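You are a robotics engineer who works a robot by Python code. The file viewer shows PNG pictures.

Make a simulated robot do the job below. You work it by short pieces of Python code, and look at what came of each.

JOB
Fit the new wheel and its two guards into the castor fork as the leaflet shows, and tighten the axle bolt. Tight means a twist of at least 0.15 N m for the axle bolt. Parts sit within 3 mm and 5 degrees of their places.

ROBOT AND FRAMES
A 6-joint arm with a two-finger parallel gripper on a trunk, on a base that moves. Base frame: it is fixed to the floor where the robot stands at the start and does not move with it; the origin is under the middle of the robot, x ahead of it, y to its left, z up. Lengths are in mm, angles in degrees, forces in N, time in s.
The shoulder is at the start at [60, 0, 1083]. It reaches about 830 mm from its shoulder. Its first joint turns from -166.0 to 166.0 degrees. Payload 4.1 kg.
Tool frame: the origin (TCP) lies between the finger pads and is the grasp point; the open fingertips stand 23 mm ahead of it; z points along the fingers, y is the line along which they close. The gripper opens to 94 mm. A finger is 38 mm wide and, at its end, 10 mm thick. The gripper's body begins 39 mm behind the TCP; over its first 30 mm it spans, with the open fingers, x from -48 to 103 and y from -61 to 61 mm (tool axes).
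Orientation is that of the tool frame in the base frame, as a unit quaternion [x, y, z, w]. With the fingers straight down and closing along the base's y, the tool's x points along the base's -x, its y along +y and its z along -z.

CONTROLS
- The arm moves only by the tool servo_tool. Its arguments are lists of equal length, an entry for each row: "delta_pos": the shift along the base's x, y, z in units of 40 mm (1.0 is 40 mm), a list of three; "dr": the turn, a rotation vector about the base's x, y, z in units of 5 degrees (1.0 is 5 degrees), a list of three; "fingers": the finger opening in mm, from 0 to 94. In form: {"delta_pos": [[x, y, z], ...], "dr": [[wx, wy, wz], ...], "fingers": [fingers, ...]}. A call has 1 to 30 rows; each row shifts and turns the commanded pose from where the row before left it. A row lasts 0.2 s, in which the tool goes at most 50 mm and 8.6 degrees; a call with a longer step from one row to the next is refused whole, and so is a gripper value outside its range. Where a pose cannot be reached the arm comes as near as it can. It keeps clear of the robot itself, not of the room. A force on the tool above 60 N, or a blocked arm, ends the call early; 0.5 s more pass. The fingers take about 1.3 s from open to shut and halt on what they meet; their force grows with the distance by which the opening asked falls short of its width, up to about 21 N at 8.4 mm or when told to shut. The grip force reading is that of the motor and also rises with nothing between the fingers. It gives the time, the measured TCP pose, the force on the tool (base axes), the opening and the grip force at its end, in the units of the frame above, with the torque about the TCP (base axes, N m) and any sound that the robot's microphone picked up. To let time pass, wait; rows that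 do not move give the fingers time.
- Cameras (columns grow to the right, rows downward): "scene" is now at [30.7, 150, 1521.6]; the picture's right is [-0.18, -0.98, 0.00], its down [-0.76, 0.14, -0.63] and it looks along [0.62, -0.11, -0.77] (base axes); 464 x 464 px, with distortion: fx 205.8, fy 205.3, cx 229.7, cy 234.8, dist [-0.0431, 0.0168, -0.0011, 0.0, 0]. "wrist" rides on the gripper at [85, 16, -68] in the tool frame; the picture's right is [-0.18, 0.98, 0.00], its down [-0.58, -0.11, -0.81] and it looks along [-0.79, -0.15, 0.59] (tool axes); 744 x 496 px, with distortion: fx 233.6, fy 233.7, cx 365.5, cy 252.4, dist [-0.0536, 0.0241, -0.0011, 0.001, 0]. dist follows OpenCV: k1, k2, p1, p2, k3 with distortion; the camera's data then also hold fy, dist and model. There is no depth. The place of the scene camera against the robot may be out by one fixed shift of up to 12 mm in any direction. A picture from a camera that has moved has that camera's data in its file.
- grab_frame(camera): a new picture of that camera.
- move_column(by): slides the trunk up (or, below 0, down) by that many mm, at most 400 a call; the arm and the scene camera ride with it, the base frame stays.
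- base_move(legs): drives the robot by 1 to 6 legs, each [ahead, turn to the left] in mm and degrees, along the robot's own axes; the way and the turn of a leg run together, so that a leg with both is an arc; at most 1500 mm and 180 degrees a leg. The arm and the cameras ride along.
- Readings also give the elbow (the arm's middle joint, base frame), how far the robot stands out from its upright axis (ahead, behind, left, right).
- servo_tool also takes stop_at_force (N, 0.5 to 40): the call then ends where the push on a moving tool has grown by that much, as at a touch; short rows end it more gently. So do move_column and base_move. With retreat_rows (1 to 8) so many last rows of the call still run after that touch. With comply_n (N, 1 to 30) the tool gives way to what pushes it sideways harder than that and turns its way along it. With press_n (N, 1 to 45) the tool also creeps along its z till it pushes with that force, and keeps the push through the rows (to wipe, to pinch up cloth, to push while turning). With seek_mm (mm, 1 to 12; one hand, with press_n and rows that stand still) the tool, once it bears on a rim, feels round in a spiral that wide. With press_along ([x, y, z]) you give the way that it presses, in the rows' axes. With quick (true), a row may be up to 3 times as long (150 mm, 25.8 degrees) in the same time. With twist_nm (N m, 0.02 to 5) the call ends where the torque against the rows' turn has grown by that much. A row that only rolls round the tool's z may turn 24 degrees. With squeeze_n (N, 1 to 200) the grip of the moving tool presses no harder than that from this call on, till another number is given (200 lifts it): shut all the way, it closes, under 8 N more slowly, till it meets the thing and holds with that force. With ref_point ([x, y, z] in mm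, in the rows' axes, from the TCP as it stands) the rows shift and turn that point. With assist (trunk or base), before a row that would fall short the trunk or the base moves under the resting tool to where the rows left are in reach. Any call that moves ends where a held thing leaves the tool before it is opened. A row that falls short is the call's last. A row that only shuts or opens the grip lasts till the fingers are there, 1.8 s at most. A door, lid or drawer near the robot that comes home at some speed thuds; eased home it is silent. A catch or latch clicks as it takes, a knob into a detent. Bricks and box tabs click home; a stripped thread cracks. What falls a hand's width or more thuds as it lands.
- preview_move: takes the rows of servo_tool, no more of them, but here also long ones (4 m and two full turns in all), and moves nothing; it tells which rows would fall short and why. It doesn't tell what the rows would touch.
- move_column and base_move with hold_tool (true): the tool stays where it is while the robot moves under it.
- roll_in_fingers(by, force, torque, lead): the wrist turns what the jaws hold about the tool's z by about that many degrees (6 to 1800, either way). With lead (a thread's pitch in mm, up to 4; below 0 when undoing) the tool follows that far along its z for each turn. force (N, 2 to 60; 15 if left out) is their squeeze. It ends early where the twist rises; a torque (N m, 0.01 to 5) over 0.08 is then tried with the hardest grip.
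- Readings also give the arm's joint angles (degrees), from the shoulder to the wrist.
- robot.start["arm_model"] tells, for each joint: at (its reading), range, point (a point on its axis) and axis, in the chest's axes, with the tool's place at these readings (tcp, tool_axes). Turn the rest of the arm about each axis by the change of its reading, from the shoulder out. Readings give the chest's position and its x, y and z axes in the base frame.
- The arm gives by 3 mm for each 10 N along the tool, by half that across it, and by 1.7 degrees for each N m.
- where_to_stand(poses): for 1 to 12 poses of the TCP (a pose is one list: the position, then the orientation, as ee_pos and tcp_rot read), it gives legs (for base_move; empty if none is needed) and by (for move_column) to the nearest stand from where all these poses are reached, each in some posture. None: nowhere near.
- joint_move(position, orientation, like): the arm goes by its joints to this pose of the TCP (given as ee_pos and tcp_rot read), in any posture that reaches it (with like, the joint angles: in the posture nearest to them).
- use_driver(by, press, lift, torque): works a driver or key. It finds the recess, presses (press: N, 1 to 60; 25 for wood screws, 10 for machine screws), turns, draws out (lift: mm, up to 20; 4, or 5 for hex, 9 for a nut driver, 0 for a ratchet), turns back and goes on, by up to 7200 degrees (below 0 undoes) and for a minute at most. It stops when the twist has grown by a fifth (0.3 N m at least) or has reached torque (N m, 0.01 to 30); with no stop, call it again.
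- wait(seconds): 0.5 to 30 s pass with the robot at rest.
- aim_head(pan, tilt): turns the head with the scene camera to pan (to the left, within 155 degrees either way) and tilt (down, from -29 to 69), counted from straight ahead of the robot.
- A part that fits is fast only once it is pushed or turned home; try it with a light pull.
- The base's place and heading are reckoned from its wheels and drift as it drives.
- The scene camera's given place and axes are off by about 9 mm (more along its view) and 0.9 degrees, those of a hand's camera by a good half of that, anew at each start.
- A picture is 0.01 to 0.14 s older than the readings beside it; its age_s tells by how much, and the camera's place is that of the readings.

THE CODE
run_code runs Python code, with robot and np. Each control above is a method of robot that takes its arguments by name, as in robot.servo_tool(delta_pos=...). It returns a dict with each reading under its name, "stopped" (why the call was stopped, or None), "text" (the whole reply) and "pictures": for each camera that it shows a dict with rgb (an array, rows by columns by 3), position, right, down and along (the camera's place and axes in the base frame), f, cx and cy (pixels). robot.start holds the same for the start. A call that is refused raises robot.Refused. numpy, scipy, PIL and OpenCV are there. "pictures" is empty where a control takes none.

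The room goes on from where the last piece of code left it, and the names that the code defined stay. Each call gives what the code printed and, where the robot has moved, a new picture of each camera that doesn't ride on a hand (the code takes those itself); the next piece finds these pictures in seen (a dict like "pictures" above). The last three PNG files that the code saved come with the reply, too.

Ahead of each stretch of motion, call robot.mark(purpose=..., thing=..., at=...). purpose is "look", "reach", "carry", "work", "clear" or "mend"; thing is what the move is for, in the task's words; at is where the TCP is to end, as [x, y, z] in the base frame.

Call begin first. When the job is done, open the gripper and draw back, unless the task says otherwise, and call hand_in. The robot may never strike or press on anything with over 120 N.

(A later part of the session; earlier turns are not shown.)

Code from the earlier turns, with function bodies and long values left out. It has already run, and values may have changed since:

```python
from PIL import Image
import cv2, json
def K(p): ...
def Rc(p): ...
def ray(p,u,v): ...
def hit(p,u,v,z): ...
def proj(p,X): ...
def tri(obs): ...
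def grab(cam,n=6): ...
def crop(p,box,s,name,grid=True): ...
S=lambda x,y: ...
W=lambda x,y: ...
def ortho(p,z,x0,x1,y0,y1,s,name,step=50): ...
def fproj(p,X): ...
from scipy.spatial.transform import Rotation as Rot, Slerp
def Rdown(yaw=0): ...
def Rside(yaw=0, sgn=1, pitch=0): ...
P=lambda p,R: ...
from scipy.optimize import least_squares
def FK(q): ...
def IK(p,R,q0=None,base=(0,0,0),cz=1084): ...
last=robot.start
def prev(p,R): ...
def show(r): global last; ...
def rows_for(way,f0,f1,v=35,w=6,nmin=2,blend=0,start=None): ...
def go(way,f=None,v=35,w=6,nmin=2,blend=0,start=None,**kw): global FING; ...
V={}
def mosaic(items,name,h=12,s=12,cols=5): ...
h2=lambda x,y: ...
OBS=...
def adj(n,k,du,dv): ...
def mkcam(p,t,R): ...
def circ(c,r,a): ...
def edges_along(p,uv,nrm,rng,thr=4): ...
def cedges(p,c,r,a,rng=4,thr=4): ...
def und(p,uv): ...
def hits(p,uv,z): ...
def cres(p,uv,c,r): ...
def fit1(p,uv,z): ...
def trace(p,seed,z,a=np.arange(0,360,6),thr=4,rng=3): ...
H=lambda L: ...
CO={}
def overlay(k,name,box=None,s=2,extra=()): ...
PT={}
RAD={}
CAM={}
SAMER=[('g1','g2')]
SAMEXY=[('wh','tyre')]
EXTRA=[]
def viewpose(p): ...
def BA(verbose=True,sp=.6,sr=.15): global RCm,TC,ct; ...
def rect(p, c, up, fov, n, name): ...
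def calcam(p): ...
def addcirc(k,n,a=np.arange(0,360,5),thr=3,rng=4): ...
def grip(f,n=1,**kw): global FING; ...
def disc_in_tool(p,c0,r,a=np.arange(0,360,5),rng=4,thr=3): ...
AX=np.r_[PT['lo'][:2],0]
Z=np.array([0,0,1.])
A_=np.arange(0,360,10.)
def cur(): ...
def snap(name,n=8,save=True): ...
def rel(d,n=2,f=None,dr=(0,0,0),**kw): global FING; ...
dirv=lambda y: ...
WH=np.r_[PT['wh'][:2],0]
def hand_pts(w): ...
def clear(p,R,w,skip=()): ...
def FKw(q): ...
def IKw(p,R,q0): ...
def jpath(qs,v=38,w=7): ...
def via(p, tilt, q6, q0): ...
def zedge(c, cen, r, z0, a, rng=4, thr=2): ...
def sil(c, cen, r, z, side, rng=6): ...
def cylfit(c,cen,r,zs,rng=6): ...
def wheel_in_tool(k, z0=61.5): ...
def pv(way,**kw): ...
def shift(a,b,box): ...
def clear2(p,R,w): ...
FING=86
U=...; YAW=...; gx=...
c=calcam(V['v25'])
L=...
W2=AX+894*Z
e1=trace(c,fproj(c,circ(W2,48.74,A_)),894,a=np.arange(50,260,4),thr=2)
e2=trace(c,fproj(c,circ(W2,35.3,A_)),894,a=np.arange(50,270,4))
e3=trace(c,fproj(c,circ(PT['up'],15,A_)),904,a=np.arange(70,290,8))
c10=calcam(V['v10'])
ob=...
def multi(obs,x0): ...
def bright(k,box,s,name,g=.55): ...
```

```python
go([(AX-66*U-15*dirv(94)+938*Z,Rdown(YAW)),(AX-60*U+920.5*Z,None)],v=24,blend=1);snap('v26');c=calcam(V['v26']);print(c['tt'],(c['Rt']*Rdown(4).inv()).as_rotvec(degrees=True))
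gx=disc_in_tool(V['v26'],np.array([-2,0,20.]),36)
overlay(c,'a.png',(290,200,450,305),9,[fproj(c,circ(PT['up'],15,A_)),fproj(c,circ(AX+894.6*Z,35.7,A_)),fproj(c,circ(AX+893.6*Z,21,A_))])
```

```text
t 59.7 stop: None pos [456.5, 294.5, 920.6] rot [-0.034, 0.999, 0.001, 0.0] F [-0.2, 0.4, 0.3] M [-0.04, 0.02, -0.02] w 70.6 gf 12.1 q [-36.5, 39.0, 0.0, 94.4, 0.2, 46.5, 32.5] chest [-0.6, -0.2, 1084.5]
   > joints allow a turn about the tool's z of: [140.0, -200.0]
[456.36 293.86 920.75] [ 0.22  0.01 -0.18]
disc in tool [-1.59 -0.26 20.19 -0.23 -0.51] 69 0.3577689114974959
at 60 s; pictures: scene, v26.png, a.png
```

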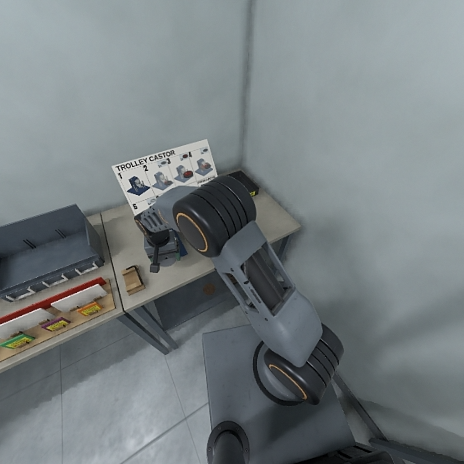

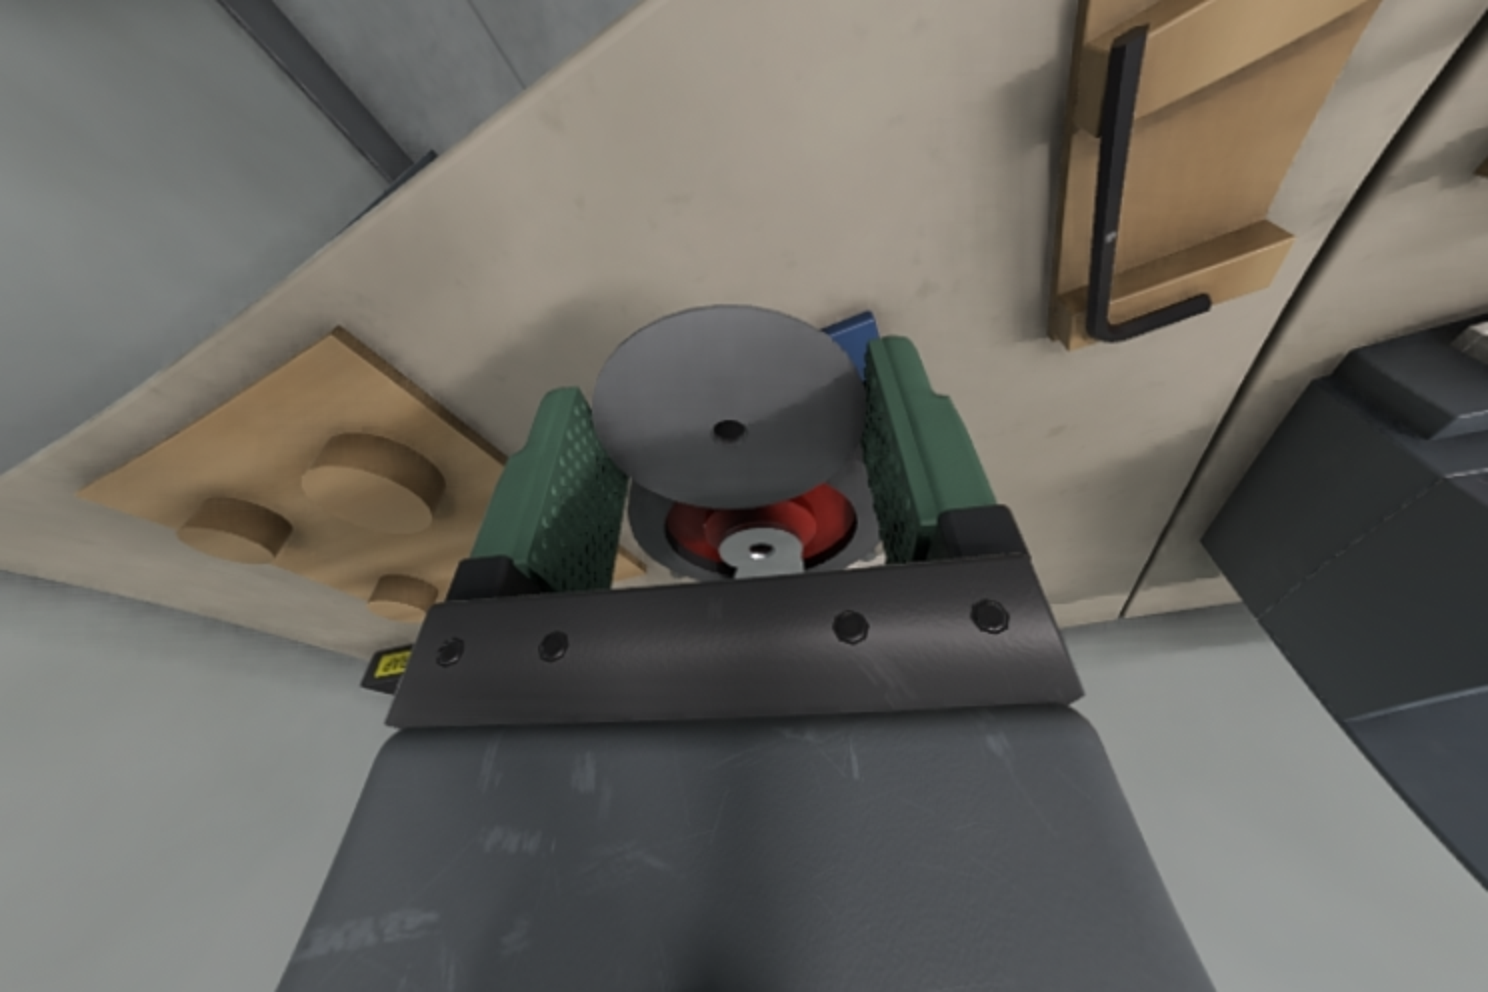

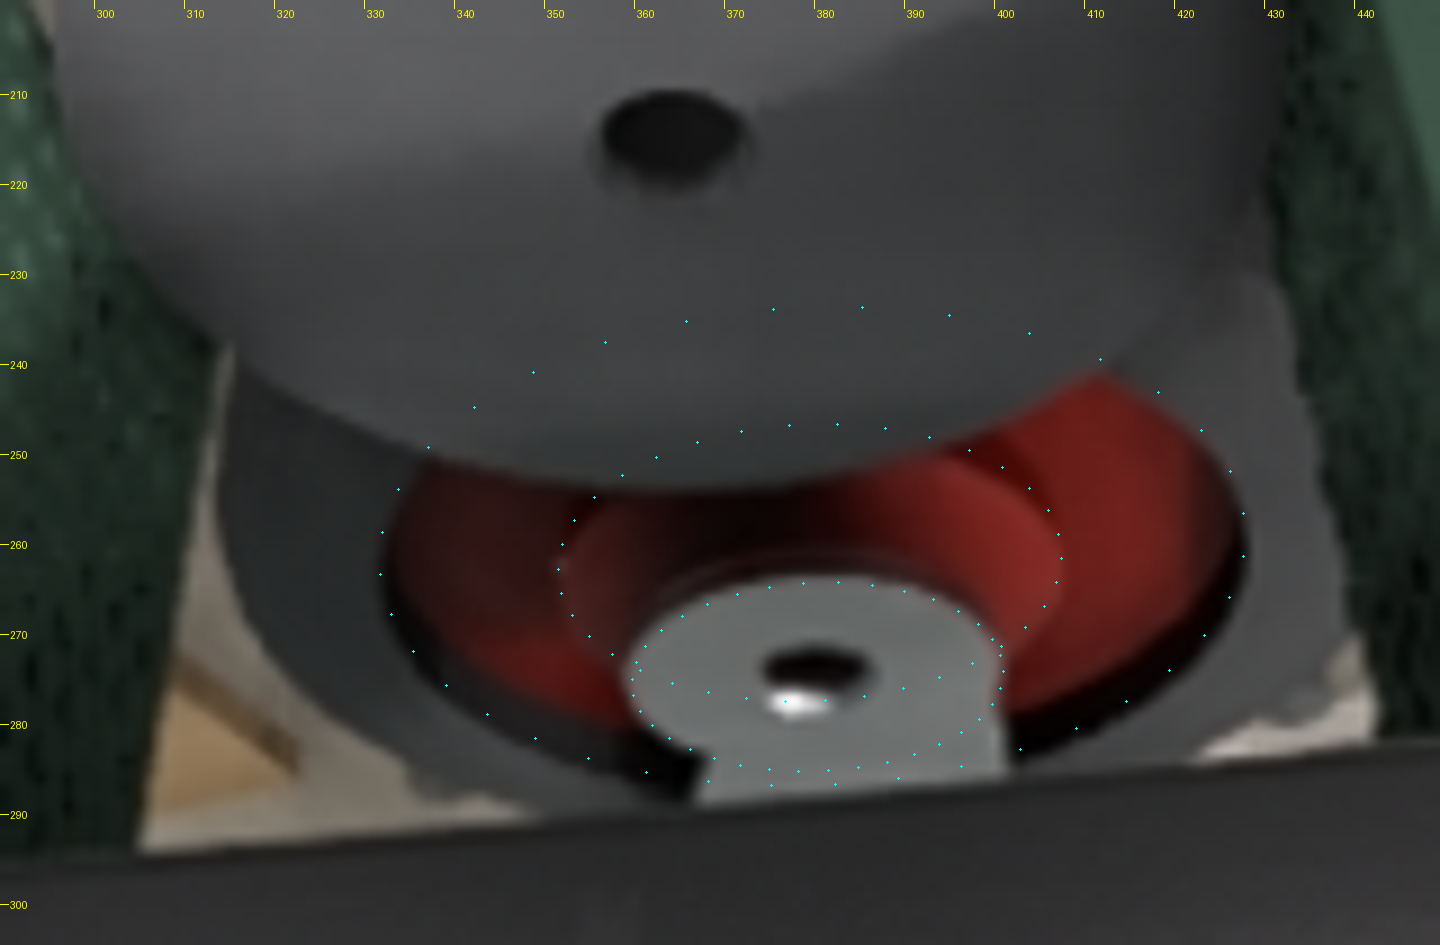

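```python
OBS['trayFL']['v25']=(280.3,75.3);OBS['trayFR']['v25']=(116.8,185.6);OBS['jigFR']['v25']=(402.8,138.3);OBS['jigFL']['v25']=(561.3,70.6);OBS['up']['v25']=(512.9,180.1);OBS['bolt']['v25']=(343.1,256.4)
OBS['up']['v26']=(380.4,275.3);OBS['up']['v10']=(364.3,277.9);OBS['shR']['v10']=(325.9,256.4);OBS['shL']['v10']=(424.7,243.2)
OBS['trayBR']['v22']=(348.2,238.4);OBS['blk1']['v22']=(647.8,77.2)
c=calcam(V['v26'])
CO['w2in']={'v25':e2,'v26':trace(c,fproj(c,circ(AX+[1.5,0,894.6],35.7,A_)),894.6,a=np.r_[np.arange(40,135,3),np.arange(245,325,3)],thr=1.5,rng=2)};PT['w2in']=AX+894.6*Z;RAD['w2in']=35.7
CO['w2out']={'v25':e1};PT['w2out']=AX+893.2*Z;RAD['w2out']=48.74;SAMEXY.append(('w2in','w2out'))
CO['win']={k:trace(CAM[k],fproj(CAM[k],circ(PT['tyre']+1.5*Z,35.5,A_)),872.3) for k in('v0','v1','v2','v5','v6','v7')};PT['win']=WH+872.3*Z;RAD['win']=35.7;SAMEXY.append(('win','wh'))
SAMER+= [('win','w2in'),('tyre','w2out')]
EXTRA.append(lambda P,R:((P['w2in'][2]-P['w2out'][2])-(P['win'][2]-P['tyre'][2]))/.1)
L=[('trayFL','v26'),('trayFR','v26'),('jigFL','v26')]
mosaic([(V[k],*fproj(calcam(V[k]),PT[n])[0]) for n,k in L],'a.png')
BA()
c=CAM['v26'];print({n:c['Rt'].inv().apply(PT[n]-c['tt']) for n in('up','w2in')},c['tt'])
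```

```text
circle [519.57 298.   894.6 ] 36.19 59 0.09
  circle [540.34  93.19 872.3 ] 35.74 60 0.09
  circle [539.92  93.22 872.3 ] 35.64 46 0.15
  circle [540.06  93.1  872.3 ] 35.82 33 0.1
  circle [539.79  92.74 872.3 ] 35.41 47 0.15
  circle [539.92  93.07 872.3 ] 35.6 60 0.12
  circle [539.68  93.15 872.3 ] 35.44 57 0.22
cost 103.1 mount [ 1.06  0.99 -0.34  0.07 -0.35  0.01 17.94] +- [0.42 0.21 0.45 0.06 0.07 0.08 0.35]
v0 [ 0.15 -0.1   0.19 -0.03 -0.13  0.08] vs reading [-0.54  0.99  0.98] [ 0.04 -0.07  0.03]
v1 [ 0.4  -0.58 -0.1  -0.03 -0.03 -0.19] vs reading [ 0.44 -1.07  0.17] [ 0.03  0.07 -0.12]
v10 [-0.19  0.49  0.17  0.03  0.02  0.05] vs reading [ 0.38 -0.91  1.34] [0.06 0.24 0.11]
v2 [-0.18 -0.31 -0.19 -0.05  0.06 -0.02] vs reading [ 1.06 -0.51  0.4 ] [-0.16 -0.11 -0.05]
v22 [-0.52  0.59  0.69  0.06 -0.11  0.07] vs reading [-0.   -0.58  0.33] [0.12 0.05 0.01]
v25 [ 0.03 -0.33 -0.06 -0.03 -0.05 -0.01] vs reading [ 0.44 -1.   -0.62] [ 0.01 -0.03 -0.03]
v26 [ 0.77 -0.04 -0.26  0.04 -0.   -0.01] vs reading [ 0.63 -0.69 -0.12] [ 0.14  0.   -0.09]
v3 [-0.44  0.08 -0.23  0.02  0.11 -0.06] vs reading [ 0.07 -0.48 -0.17] [-0.03  0.3  -0.02]
v5 [ 0.1   0.66 -0.05  0.04 -0.02  0.03] vs reading [-0.02 -0.41 -1.39] [-0.02  0.15 -0.01]
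v6 [-0.03 -0.05  0.61 -0.02  0.04 -0.01] vs reading [ 1.08 -0.31  1.38] [ 0.01 -0.02 -0.07]
v7 [ 0.07  0.16 -0.16  0.07  0.08  0.13] vs reading [-0.57 -0.58  0.28] [0.16 0.2  0.04]
v8 [-0.1  -0.5  -0.5  -0.01 -0.02 -0.03] vs reading [ 0.51 -0.45 -0.79] [-0.05  0.16  0.04]
blk1 [621.37 133.63 857.02] +- [1.05 1.46 1.38]  [0.6, 0.0, 0.1]
blk2 [611.11 160.13 857.81] +- [1.48 2.34 1.75]  [0.5, 0.2]
bolt [629.98 152.14 881.29] +- [0.65 0.47 0.62]  [0.2, 0.3, 0.4, 0.1]
g1 [571.63 -29.74 849.47] +- [0.53 0.31 0.56] 35.97 [0.5, 0.5]
g2 [666.26  -1.39 849.48] +- [0.61 0.36 0.56] 35.96 [0.4, 1.0, 0.4, 0.4, 0.5]
jigBR [661.98 276.02 824.05] +- [0.95 1.08 0.73]  [0.1, 0.7, 0.3]
jigFL [480.2  348.44 824.06] +- [0.65 0.57 0.73]  [0.3, 0.4, 0.2]
jigFR [521.72 227.28 824.06] +- [0.6  0.45 0.73]  [0.4, 0.2, 0.3, 0.2]
lo [517.53 298.43 867.43] +- [0.6  0.33 0.63]  [0.3, 0.7, 0.1]
shL [534.84 334.57 869.86] +- [0.67 0.39 0.6 ]  [0.2, 0.2, 0.4]
shR [549.73 274.49 869.86] +- [0.64 0.36 0.6 ]  [0.1, 0.2, 0.2]
tab [ 588.93 -304.32  814.15] +- [1.65 1.68 2.19]  [0.1, 0.1]
tallL [549.42 342.19 890.95] +- [0.94 0.64 0.65]  [0.1, 0.2]
tallR [554.14 258.74 890.95] +- [0.66 0.52 0.65]  [0.6, 0.3, 0.5]
trayBR [758.09 -31.34 824.32] +- [1.1  0.61 0.62]  [0.0, 0.3, 0.3]
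trayFL [459.16 130.24 824.31] +- [0.49 0.33 0.61]  [0.4, 0.2, 0.3, 0.1, 0.1]
trayFR [ 540.06 -105.76  824.31] +- [0.58 0.46 0.61]  [0.6, 0.1, 0.6, 0.3, 0.5, 0.1]
tyre [540.1   92.77 870.86] +- [0.49 0.28 0.52] 48.7 []
up [517.51 298.45 903.79] +- [0.6  0.32 0.56]  [0.3, 0.3, 0.4, 0.5, 0.3, 0.3]
w2in [518.6  298.08 895.65] +- [0.57 0.34 0.59] 35.72 []
w2out [518.6  298.07 894.16] +- [0.57 0.35 0.6 ] 48.69 []
wh [540.09  92.77 871.4 ] +- [0.49 0.27 0.52] 20.98 []
win [540.13  92.73 872.35] +- [0.49 0.27 0.52] 35.71 []
{'up': array([-60.55,   0.54,  16.7 ]), 'w2in': array([-61.61,   0.06,  24.85])} [457.13 293.81 920.48]
at 60 s; pictures: a.png
```

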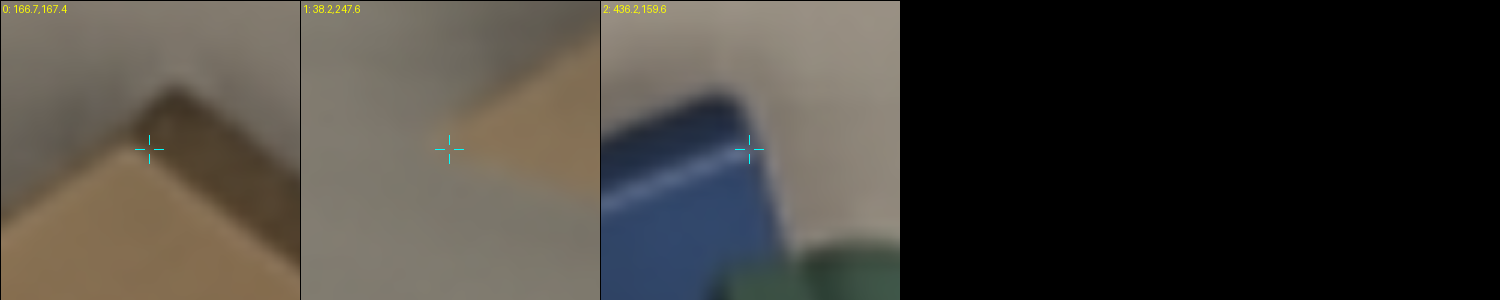

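```python
OBS['trayFL']['v26']=(165.1,166.6);OBS['trayFR']['v26']=(36.3,246.6);OBS['jigFL']['v26']=(436.8,158.9)
BA(False)
c=CAM['v26'];print({n:(PT[n],c['Rt'].inv().apply(PT[n]-c['tt'])) for n in('up','w2in','lo')},c['tt'])
WH=np.r_[PT['wh'][:2],0];AX=np.r_[PT['up'][:2],0]
overlay(CAM['v3'],'a.png',(660,200,735,245),16,[fproj(CAM['v3'],circ(WH+873.5*Z,5.3,A_))])
overlay(CAM['v2'],'b.png',(640,40,715,95),14,[fproj(CAM['v2'],circ(WH+873.5*Z,5.3,A_))])
import matplotlib;matplotlib.use('Agg')
```

```text
cost 103.6 mount [ 1.07  0.99 -0.33  0.07 -0.35  0.01 17.95] +- [0.42 0.21 0.45 0.06 0.07 0.08 0.35]
v0 [ 0.15 -0.1   0.19 -0.02 -0.13  0.08] vs reading [-0.54  0.99  0.98] [ 0.04 -0.06  0.02]
v1 [ 0.39 -0.58 -0.09 -0.03 -0.02 -0.2 ] vs reading [ 0.43 -1.07  0.17] [ 0.03  0.08 -0.13]
v10 [-0.19  0.5   0.17  0.03  0.02  0.05] vs reading [ 0.38 -0.89  1.34] [0.06 0.24 0.11]
v2 [-0.18 -0.32 -0.18 -0.04  0.06 -0.03] vs reading [ 1.06 -0.52  0.4 ] [-0.16 -0.1  -0.06]
v22 [-0.52  0.58  0.69  0.06 -0.11  0.06] vs reading [-0.01 -0.58  0.33] [0.12 0.05 0.01]
v25 [ 0.04 -0.31 -0.05 -0.03 -0.05 -0.02] vs reading [ 0.45 -0.98 -0.61] [ 0.01 -0.03 -0.04]
v26 [ 0.84 -0.07 -0.36 -0.   -0.03  0.06] vs reading [ 0.71 -0.71 -0.21] [ 0.1  -0.02 -0.02]
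v3 [-0.44  0.08 -0.22  0.02  0.11 -0.06] vs reading [ 0.07 -0.48 -0.16] [-0.03  0.31 -0.02]
v5 [ 0.1   0.65 -0.03  0.05 -0.02  0.02] vs reading [-0.02 -0.42 -1.37] [-0.01  0.15 -0.02]
v6 [-0.05 -0.05  0.64 -0.02  0.04 -0.02] vs reading [ 1.06 -0.31  1.41] [ 0.02 -0.01 -0.08]
v7 [ 0.05  0.16 -0.15  0.07  0.09  0.12] vs reading [-0.58 -0.58  0.29] [0.17 0.2  0.03]
v8 [-0.1  -0.49 -0.5  -0.01 -0.02 -0.03] vs reading [ 0.51 -0.44 -0.79] [-0.05  0.16  0.04]
{'up': (array([517.52, 298.47, 903.79]), array([-60.48,   0.53,  16.64])), 'w2in': (array([518.62, 298.11, 895.62]), array([-61.55,   0.06,  24.81])), 'lo': (array([517.54, 298.44, 867.42]), array([-60.48,   0.37,  53.  ]))} [457.21 293.79 920.39]
Traceback (most recent call last):
  File "code51", line 8, in <module>
    import matplotlib;matplotlib.use('Agg')
    ^^^^^^^^^^^^^^^^^
ModuleNotFoundError: No module named 'matplotlib'
at 60 s; pictures: a.png, b.png
```

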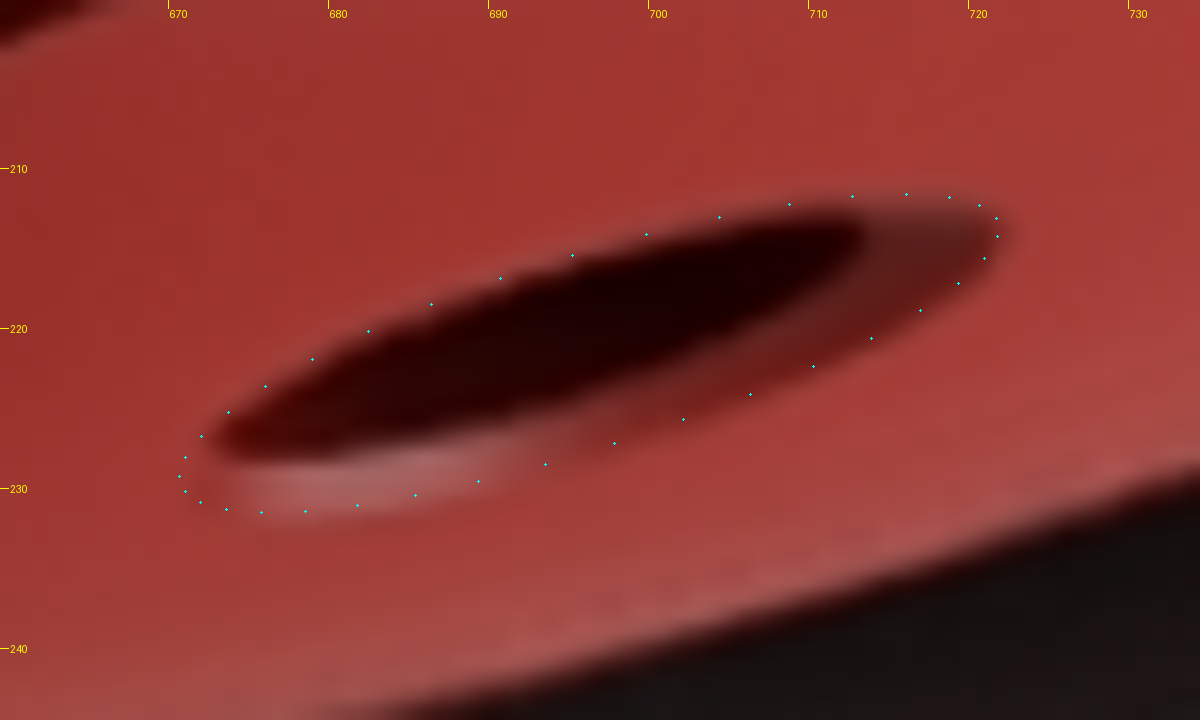

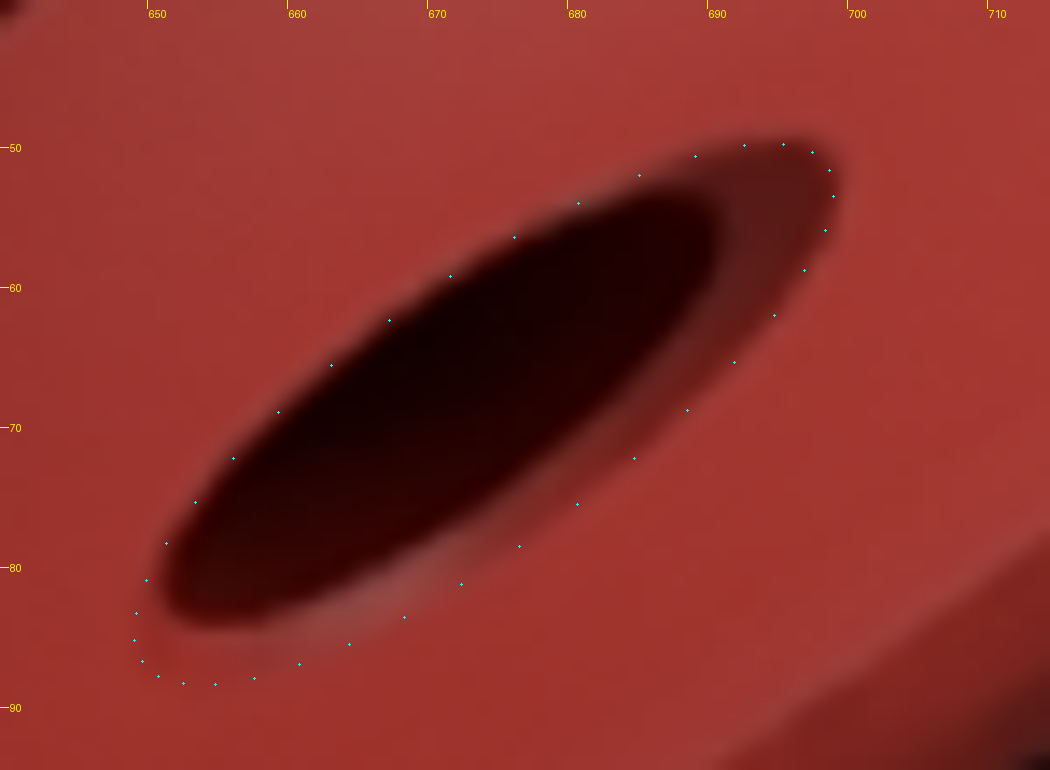

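```python
def sideview(k,cen,z0,z1,hw,s=10):
    from PIL import ImageDraw
    c=calcam(V[k]);d=(cen-c['position']);d[2]=0;d/=np.linalg.norm(d);r=np.array([d[1],-d[0],0])
    zz=np.arange(z1,z0,-1/s);hh=np.arange(-hw,hw,1/s);P_=cen+hh[None,:,None]*r+zz[:,None,None]*Z
    uv=fproj(c,P_.reshape(-1,3)).reshape(len(zz),len(hh),2).astype(np.float32)
    im=Image.fromarray((255*(cv2.remap(c['rgb'],uv[...,0],uv[...,1],cv2.INTER_CUBIC)/255.)**.55).astype(np.uint8));dr=ImageDraw.Draw(im)
    for z in range(z0,z1):
        dr.line([0,(z1-z)*s,12 if z%5==0 else 5,(z1-z)*s],fill='yellow');dr.point([hw*s,(z1-z)*s],fill='yellow')
        if z%5==0:dr.text((14,(z1-z)*s-5),str(z),fill='yellow');dr.line([hw*s-4,(z1-z)*s,hw*s+4,(z1-z)*s],fill='yellow')
    print(k,c['position'][2],c['tt'][2]);return np.array(im)
Image.fromarray(np.vstack([sideview(k,AX,858,884,55,13) for k in('v15','v16','v21')])).save('a.png')
Image.fromarray(np.vstack([sideview(k,AX,858,915,55,10) for k in('v11','v12')])).save('b.png')
```

```text
v15 872.2104870318292 889.4347218025409
v16 872.311527382048 889.4479999825328
v21 869.7106754624074 887.0760048675809
v11 850.4195734688764 866.6705152777279
v12 846.5066084711333 863.9323425462477
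at 60 s; pictures: a.png, b.png
```

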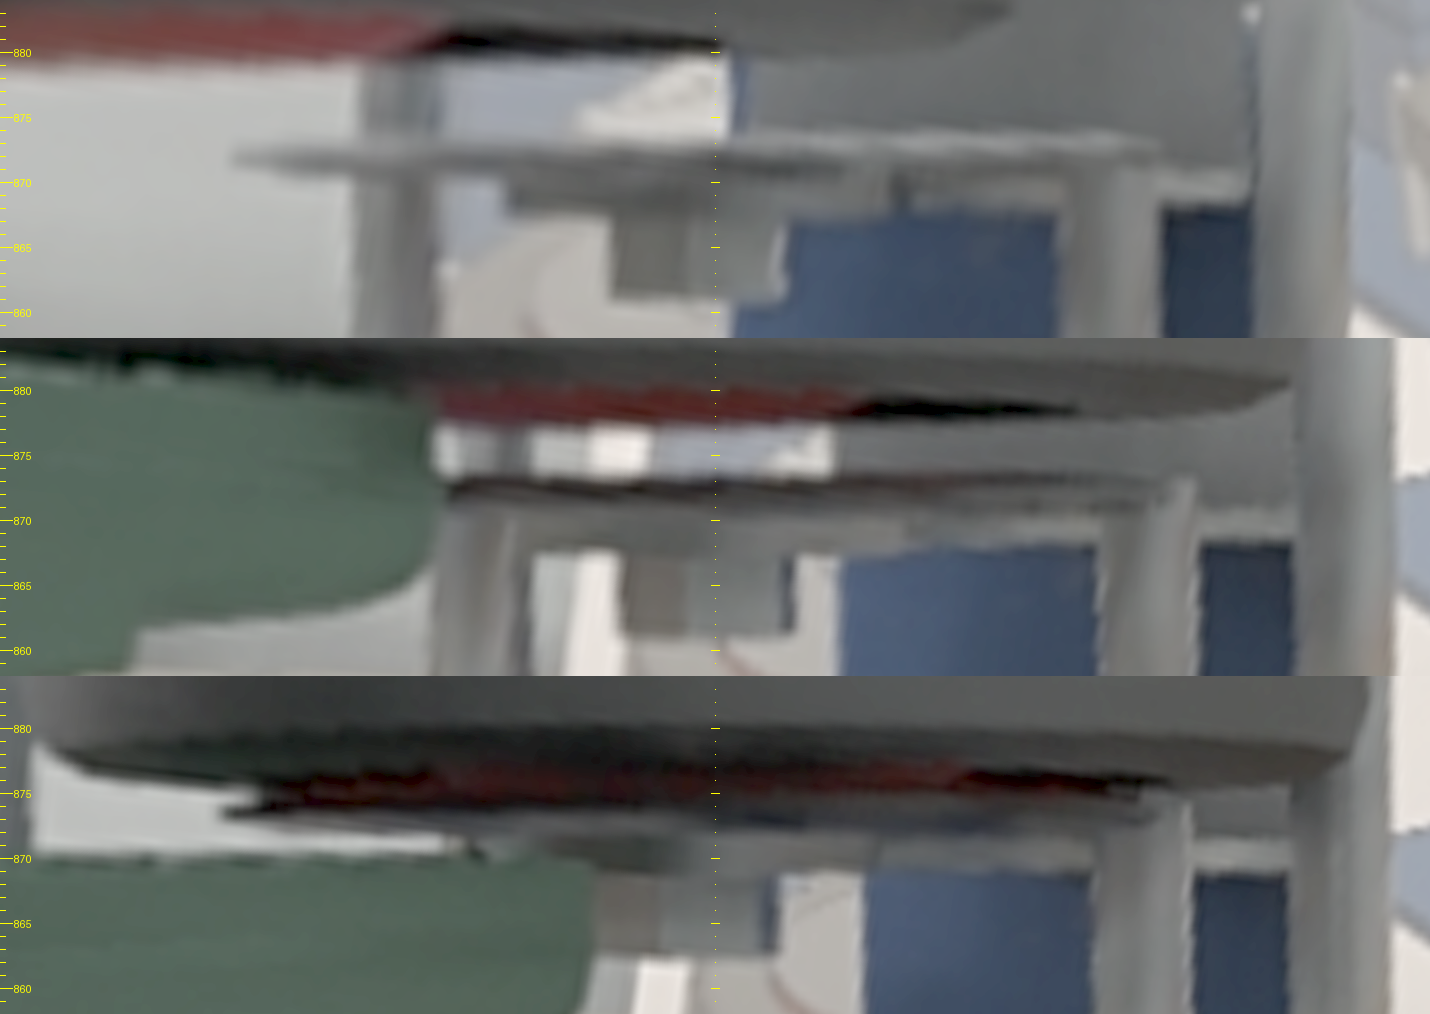

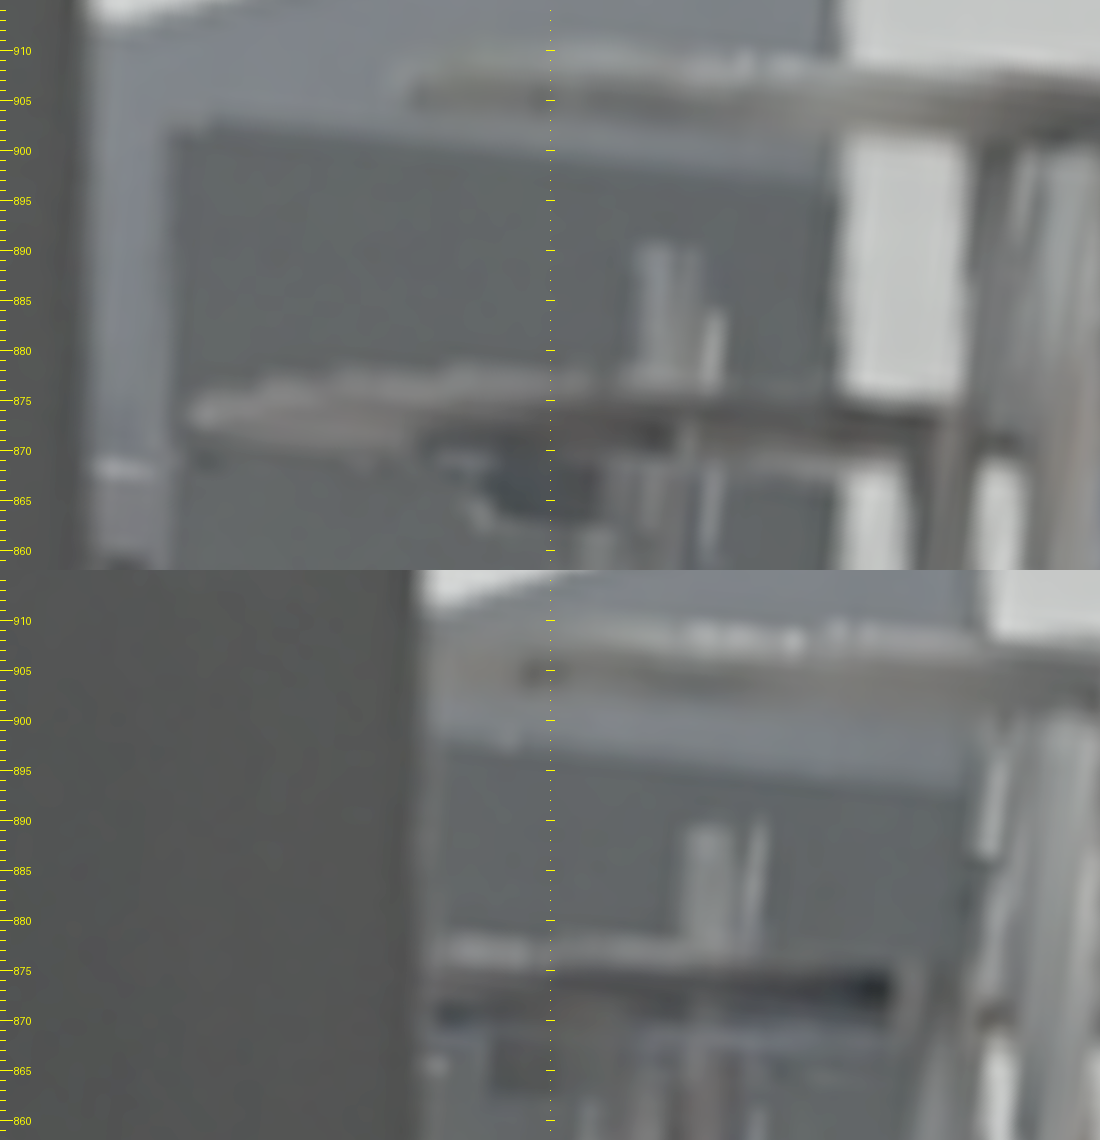

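```python
def rows(dp,**kw): return show(robot.servo_tool(delta_pos=(np.array(dp,float)/40).tolist(),dr=[[0,0,0]]*len(dp),fingers=[FING]*len(dp),**kw))
U=dirv(4.5)
rows([2*U-.6*Z,2*U-.5*Z,2*U,2*U,2*U,3*U,4*U,4*U,3*U],stop_at_force=2.5)
snap('v27',save=False);c=calcam(V['v27']);print(c['tt'],(c['Rt']*Rdown(4).inv()).as_rotvec(degrees=True))
gx=disc_in_tool(V['v27'],np.array([-2,0,20.]),36)
overlay(c,'a.png',(290,200,450,305),9,[fproj(c,circ(PT['up'],15,A_)),fproj(c,circ(PT['w2in'],35.7,A_))])
L=[('trayFL','v27'),('trayFR','v27'),('jigFL','v27'),('up','v27'),('jigFR','v27')]
mosaic([(V[k],*fproj(calcam(V[k]),PT[n])[0]) for n,k in L],'b.png')
```

```text
t 61.6 stop: stopped in row 7: the force on the tool changed by as much as was asked; the commanded pose now lies on the row's line, as far along as the tool got pos [467.8, 294.9, 920.0] rot [-0.034, 0.999, 0.002, 0.001] F [0.0, 0.1, 0.6] M [0.02, 0.0, 0.03] w 70.6 gf 11.9 q [-35.8, 40.3, 0.0, 92.2, 0.3, 47.4, 31.7] chest [-0.6, -0.2, 1084.5]
   > joints allow a turn about the tool's z of: [140.0, -200.0]
   > stopped in row 7: the force on the tool changed by as much as was asked; the commanded pose now lies on the row's line, as far along as the tool got
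[467.65 293.31 921.08] [ 0.24  0.12 -0.1 ]
disc in tool [-1.44 -0.23 20.03 -0.45  1.18] 70 0.360903939675538
at 62 s; pictures: scene, a.png, b.png
```

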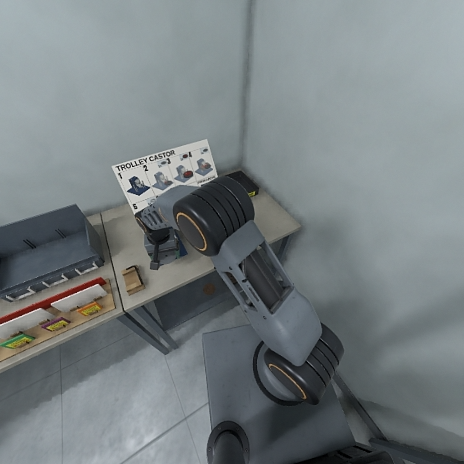

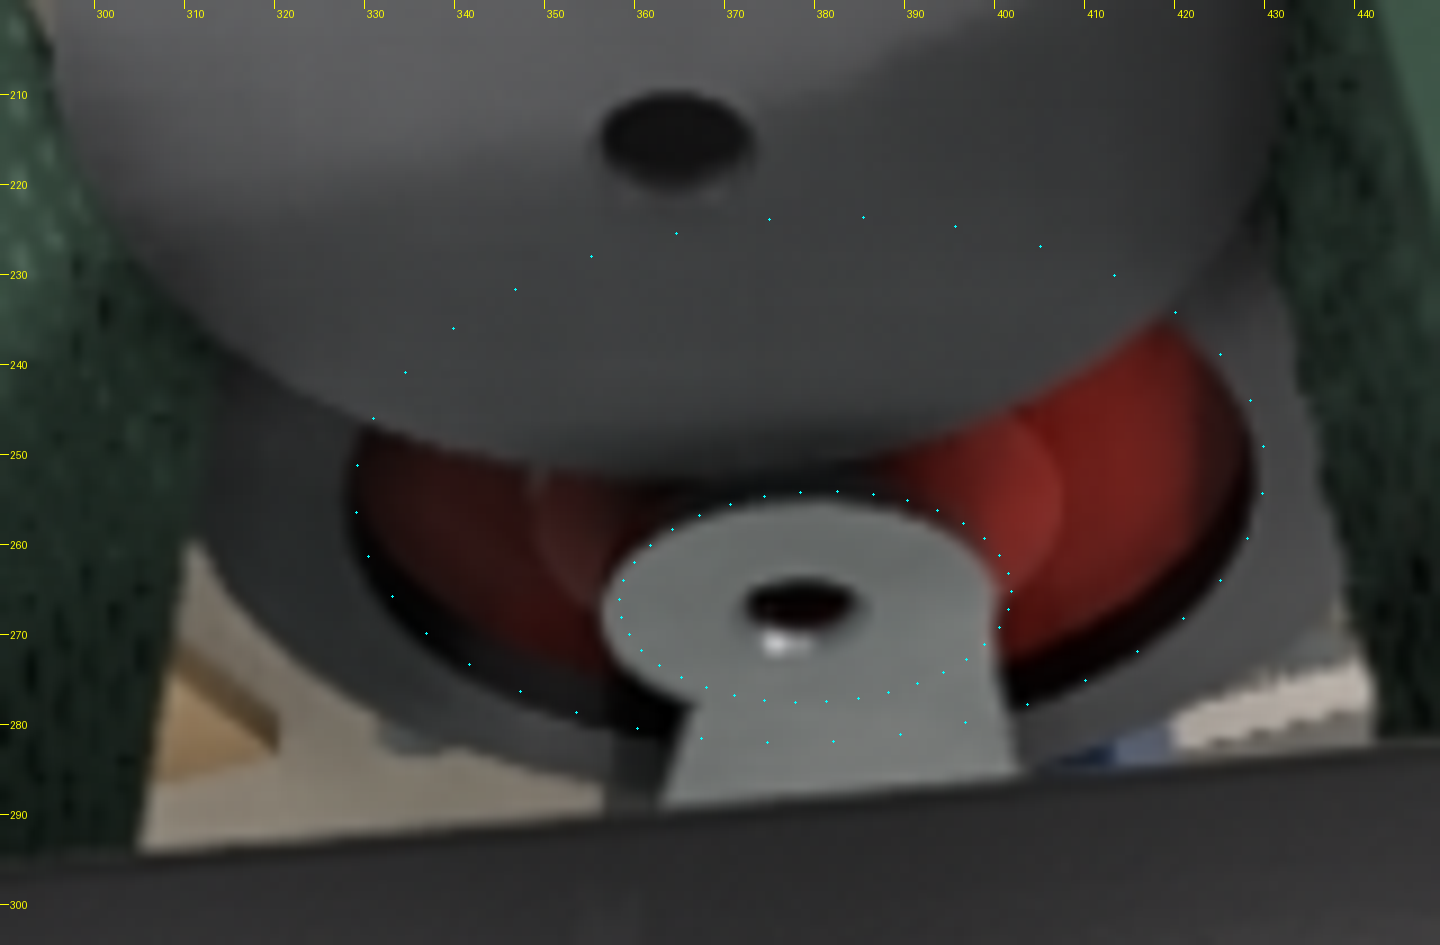

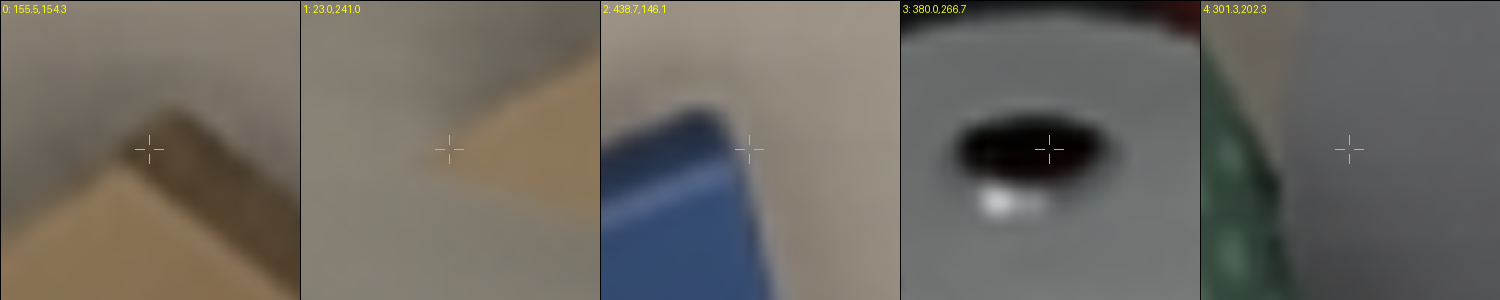

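```python
def loc(k,pts={},circs=(),sp=.7,sr=.12):
    p=V[k];t0,R0=viewpose(p);t0=.5*(t0+p['tcp']+[.3,-.5,0]);R0=Rot.concatenate([R0,Rot.from_rotvec([.03,.1,0],degrees=True)*p['R']]).mean([.7,.3])
    def cam(x):
        R=Rot.from_rotvec(x[3:],degrees=True)*R0;c=mkcam(p,t0+x[:3]+R.apply(TC),R*RCm);c['tt']=t0+x[:3];c['Rt']=R;return c
    def f(x):
        c=cam(x);r=[x[:3]/sp,x[3:]/sr]+[(fproj(c,PT[n])[0]-uv)/.4 for n,uv in pts.items()]+[cres(c,e,cen,rad)/(.2*np.sqrt(max(1,len(e)/8))) for cen,rad,e in circs];return np.concatenate(r)
    s=least_squares(f,np.zeros(6));c=cam(s.x);print('loc',k,c['tt'],'+-',np.sqrt(np.diag(np.linalg.inv(s.jac.T@s.jac)))[:3],'cost',round(s.cost,1));CAM[k]=c;return c
e=trace(c,fproj(c,circ(PT['w2in'],35.7,A_))+[-1,1],895.6,a=np.r_[np.arange(36,120,3),np.arange(260,325,3)],thr=1.5,rng=2)
c=loc('v27',dict(trayFL=(153,155),trayFR=(19.8,242),jigFL=(437.4,146.6),up=(378.7,267.9)),[(PT['w2in'],35.72,e)])
intool=lambda c,X:c['Rt'].inv().apply(X-c['tt'])
print(intool(c,PT['up']),intool(c,PT['w2in']))
for k in('v23','v24','v25','v26','v27'):
    cc=mkcam(V[k],TC,RCm);near=hits(cc,cedges(cc,[-1.6,-.15,20],36,np.arange(-20,21,5.),3,1.5),20);far=hits(cc,cedges(cc,[-1.6,-.15,20],36,np.arange(160,201,5.),3,1.5),20)
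    print(k,np.linalg.norm(near[:,:2]-[-1.6,-.15],axis=1),np.linalg.norm(far[:,:2]-[-1.6,-.15],axis=1).mean())
Image.fromarray(np.vstack([np.array(crop(V[k],(310,145,420,175),12,'t.png')) for k in('v25','v26','v27')])).save('a.png')
```

```text
circle [519.73 297.23 895.6 ] 36.01 50 0.09
loc v27 [467.74 294.04 920.2 ] +- [0.24 0.09 0.15] cost 2.1
[-49.98   0.89  16.39] [-51.06   0.4   24.55]
v23 [35.65 35.51 35.55 35.69 35.46 35.6  35.96 36.18 35.64] 36.28312860277063
v24 [35.69 35.65 35.6  35.64 35.6  35.69 36.04 36.22 36.13] 36.02376636138781
v25 [36.31 36.31 35.51 36.36 36.36 36.31 36.31 36.36 36.36] 35.962653496073244
v26 [36.31 36.31 36.31 36.36 36.36 36.31 36.36 36.36 36.36] 36.14725216668468
v27 [35.87 35.82 35.73 35.73 35.73 35.69 35.78 35.69 35.73] 35.93520693120989
at 62 s; pictures: t.png, a.png
```

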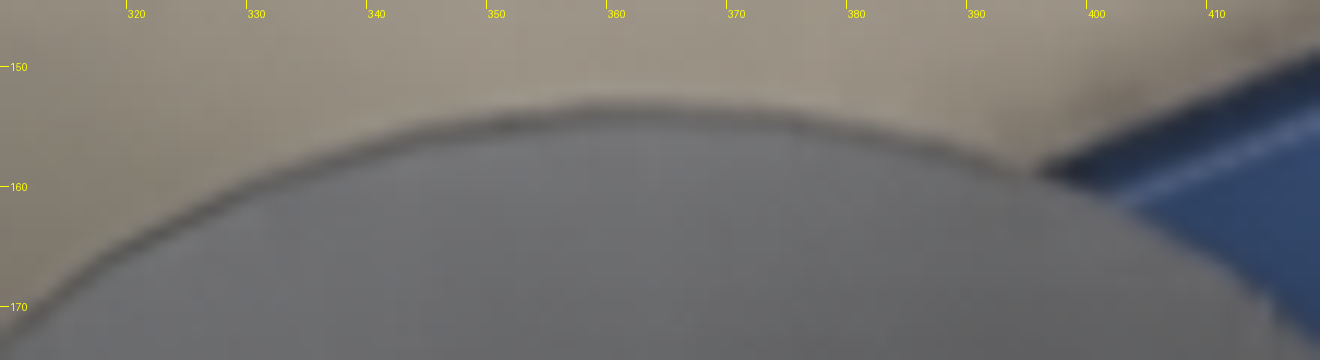

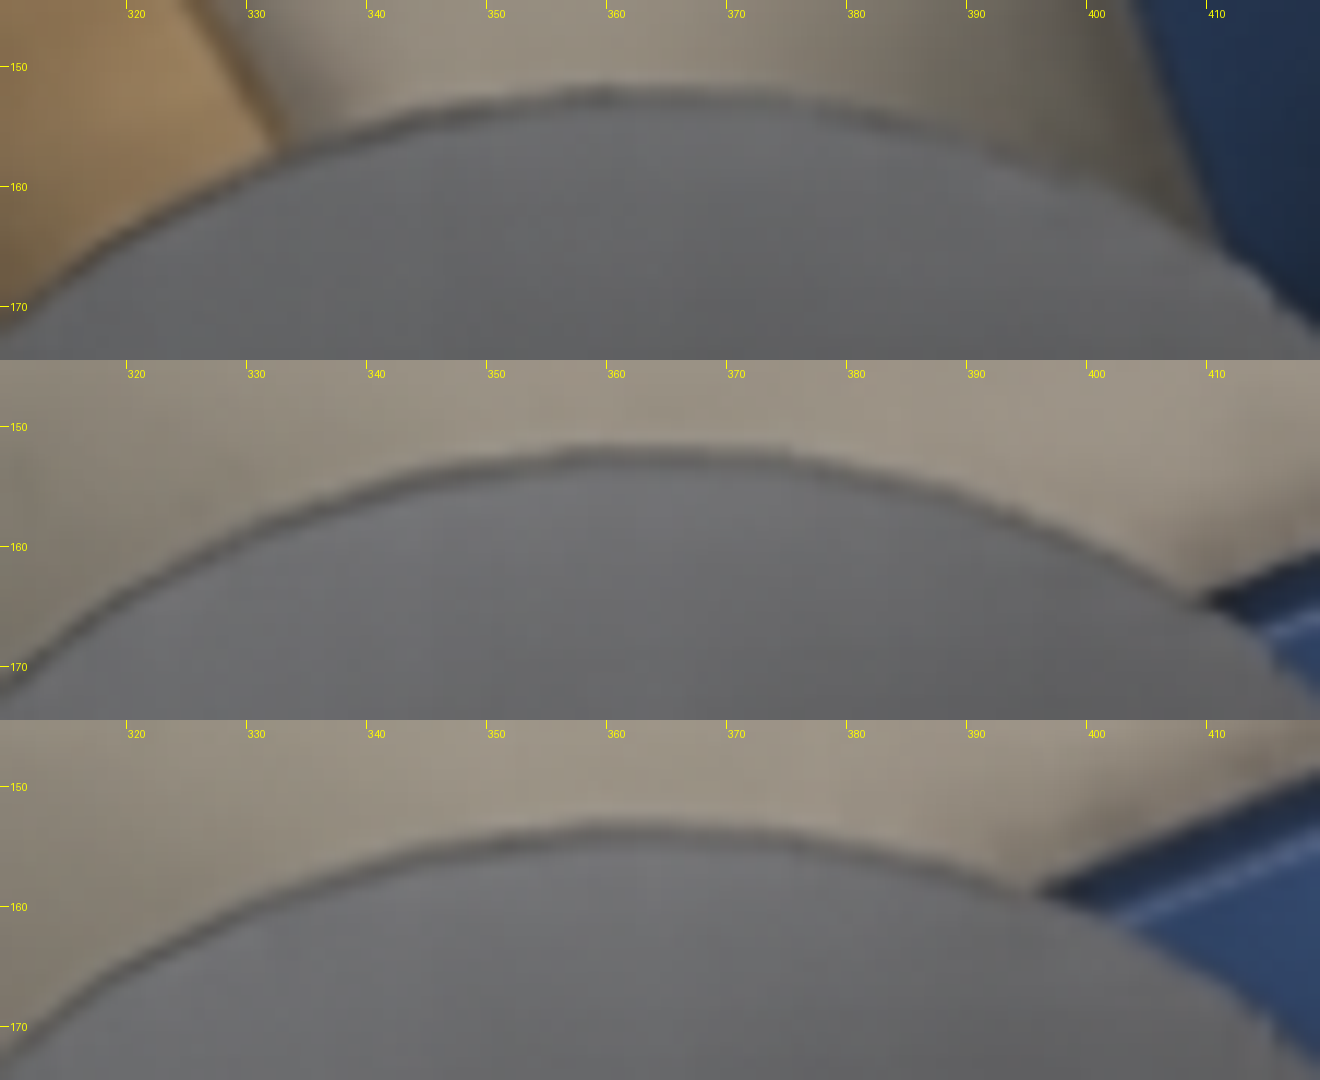

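```python
U=dirv(4.8)
rows([1.5*U-.5*Z,3*U-.3*Z]+[4.5*U]*7+[3*U,2*U],stop_at_force=3)
snap('v28',save=False);c=calcam(V['v28']);print(c['tt'],(c['Rt']*Rdown(4).inv()).as_rotvec(degrees=True))
gx=disc_in_tool(V['v28'],np.array([-2,0,20.]),36)
overlay(c,'a.png',(280,120,460,305),7,[fproj(c,circ(PT['up'],15,A_)),fproj(c,circ(PT['w2out'],48.7,A_))])
L=[('trayFL','v28'),('jigFL','v28'),('up','v28'),('jigFR','v28')]
mosaic([(V[k],*fproj(calcam(V[k]),PT[n])[0]) for n,k in L],'b.png')
```

```text
t 62.6 stop: stopped in row 2: the force on the tool changed by as much as was asked; the commanded pose now lies on the row's line, as far along as the tool got pos [467.9, 295.0, 920.0] rot [-0.034, 0.999, 0.002, 0.001] F [0.3, -0.1, 0.2] M [0.02, -0.01, -0.01] w 70.6 gf 11.9 q [-35.8, 40.3, 0.0, 92.1, 0.3, 47.5, 31.7] chest [-0.6, -0.2, 1084.5]
   > joints allow a turn about the tool's z of: [140.0, -200.0]
   > stopped in row 2: the force on the tool changed by as much as was asked; the commanded pose now lies on the row's line, as far along as the tool got
[467.63 293.34 921.16] [ 0.2   0.13 -0.11]
disc in tool [-1.45 -0.25 20.04 -0.44  1.19] 70 0.3367835799086374
at 63 s; pictures: scene, a.png, b.png
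```

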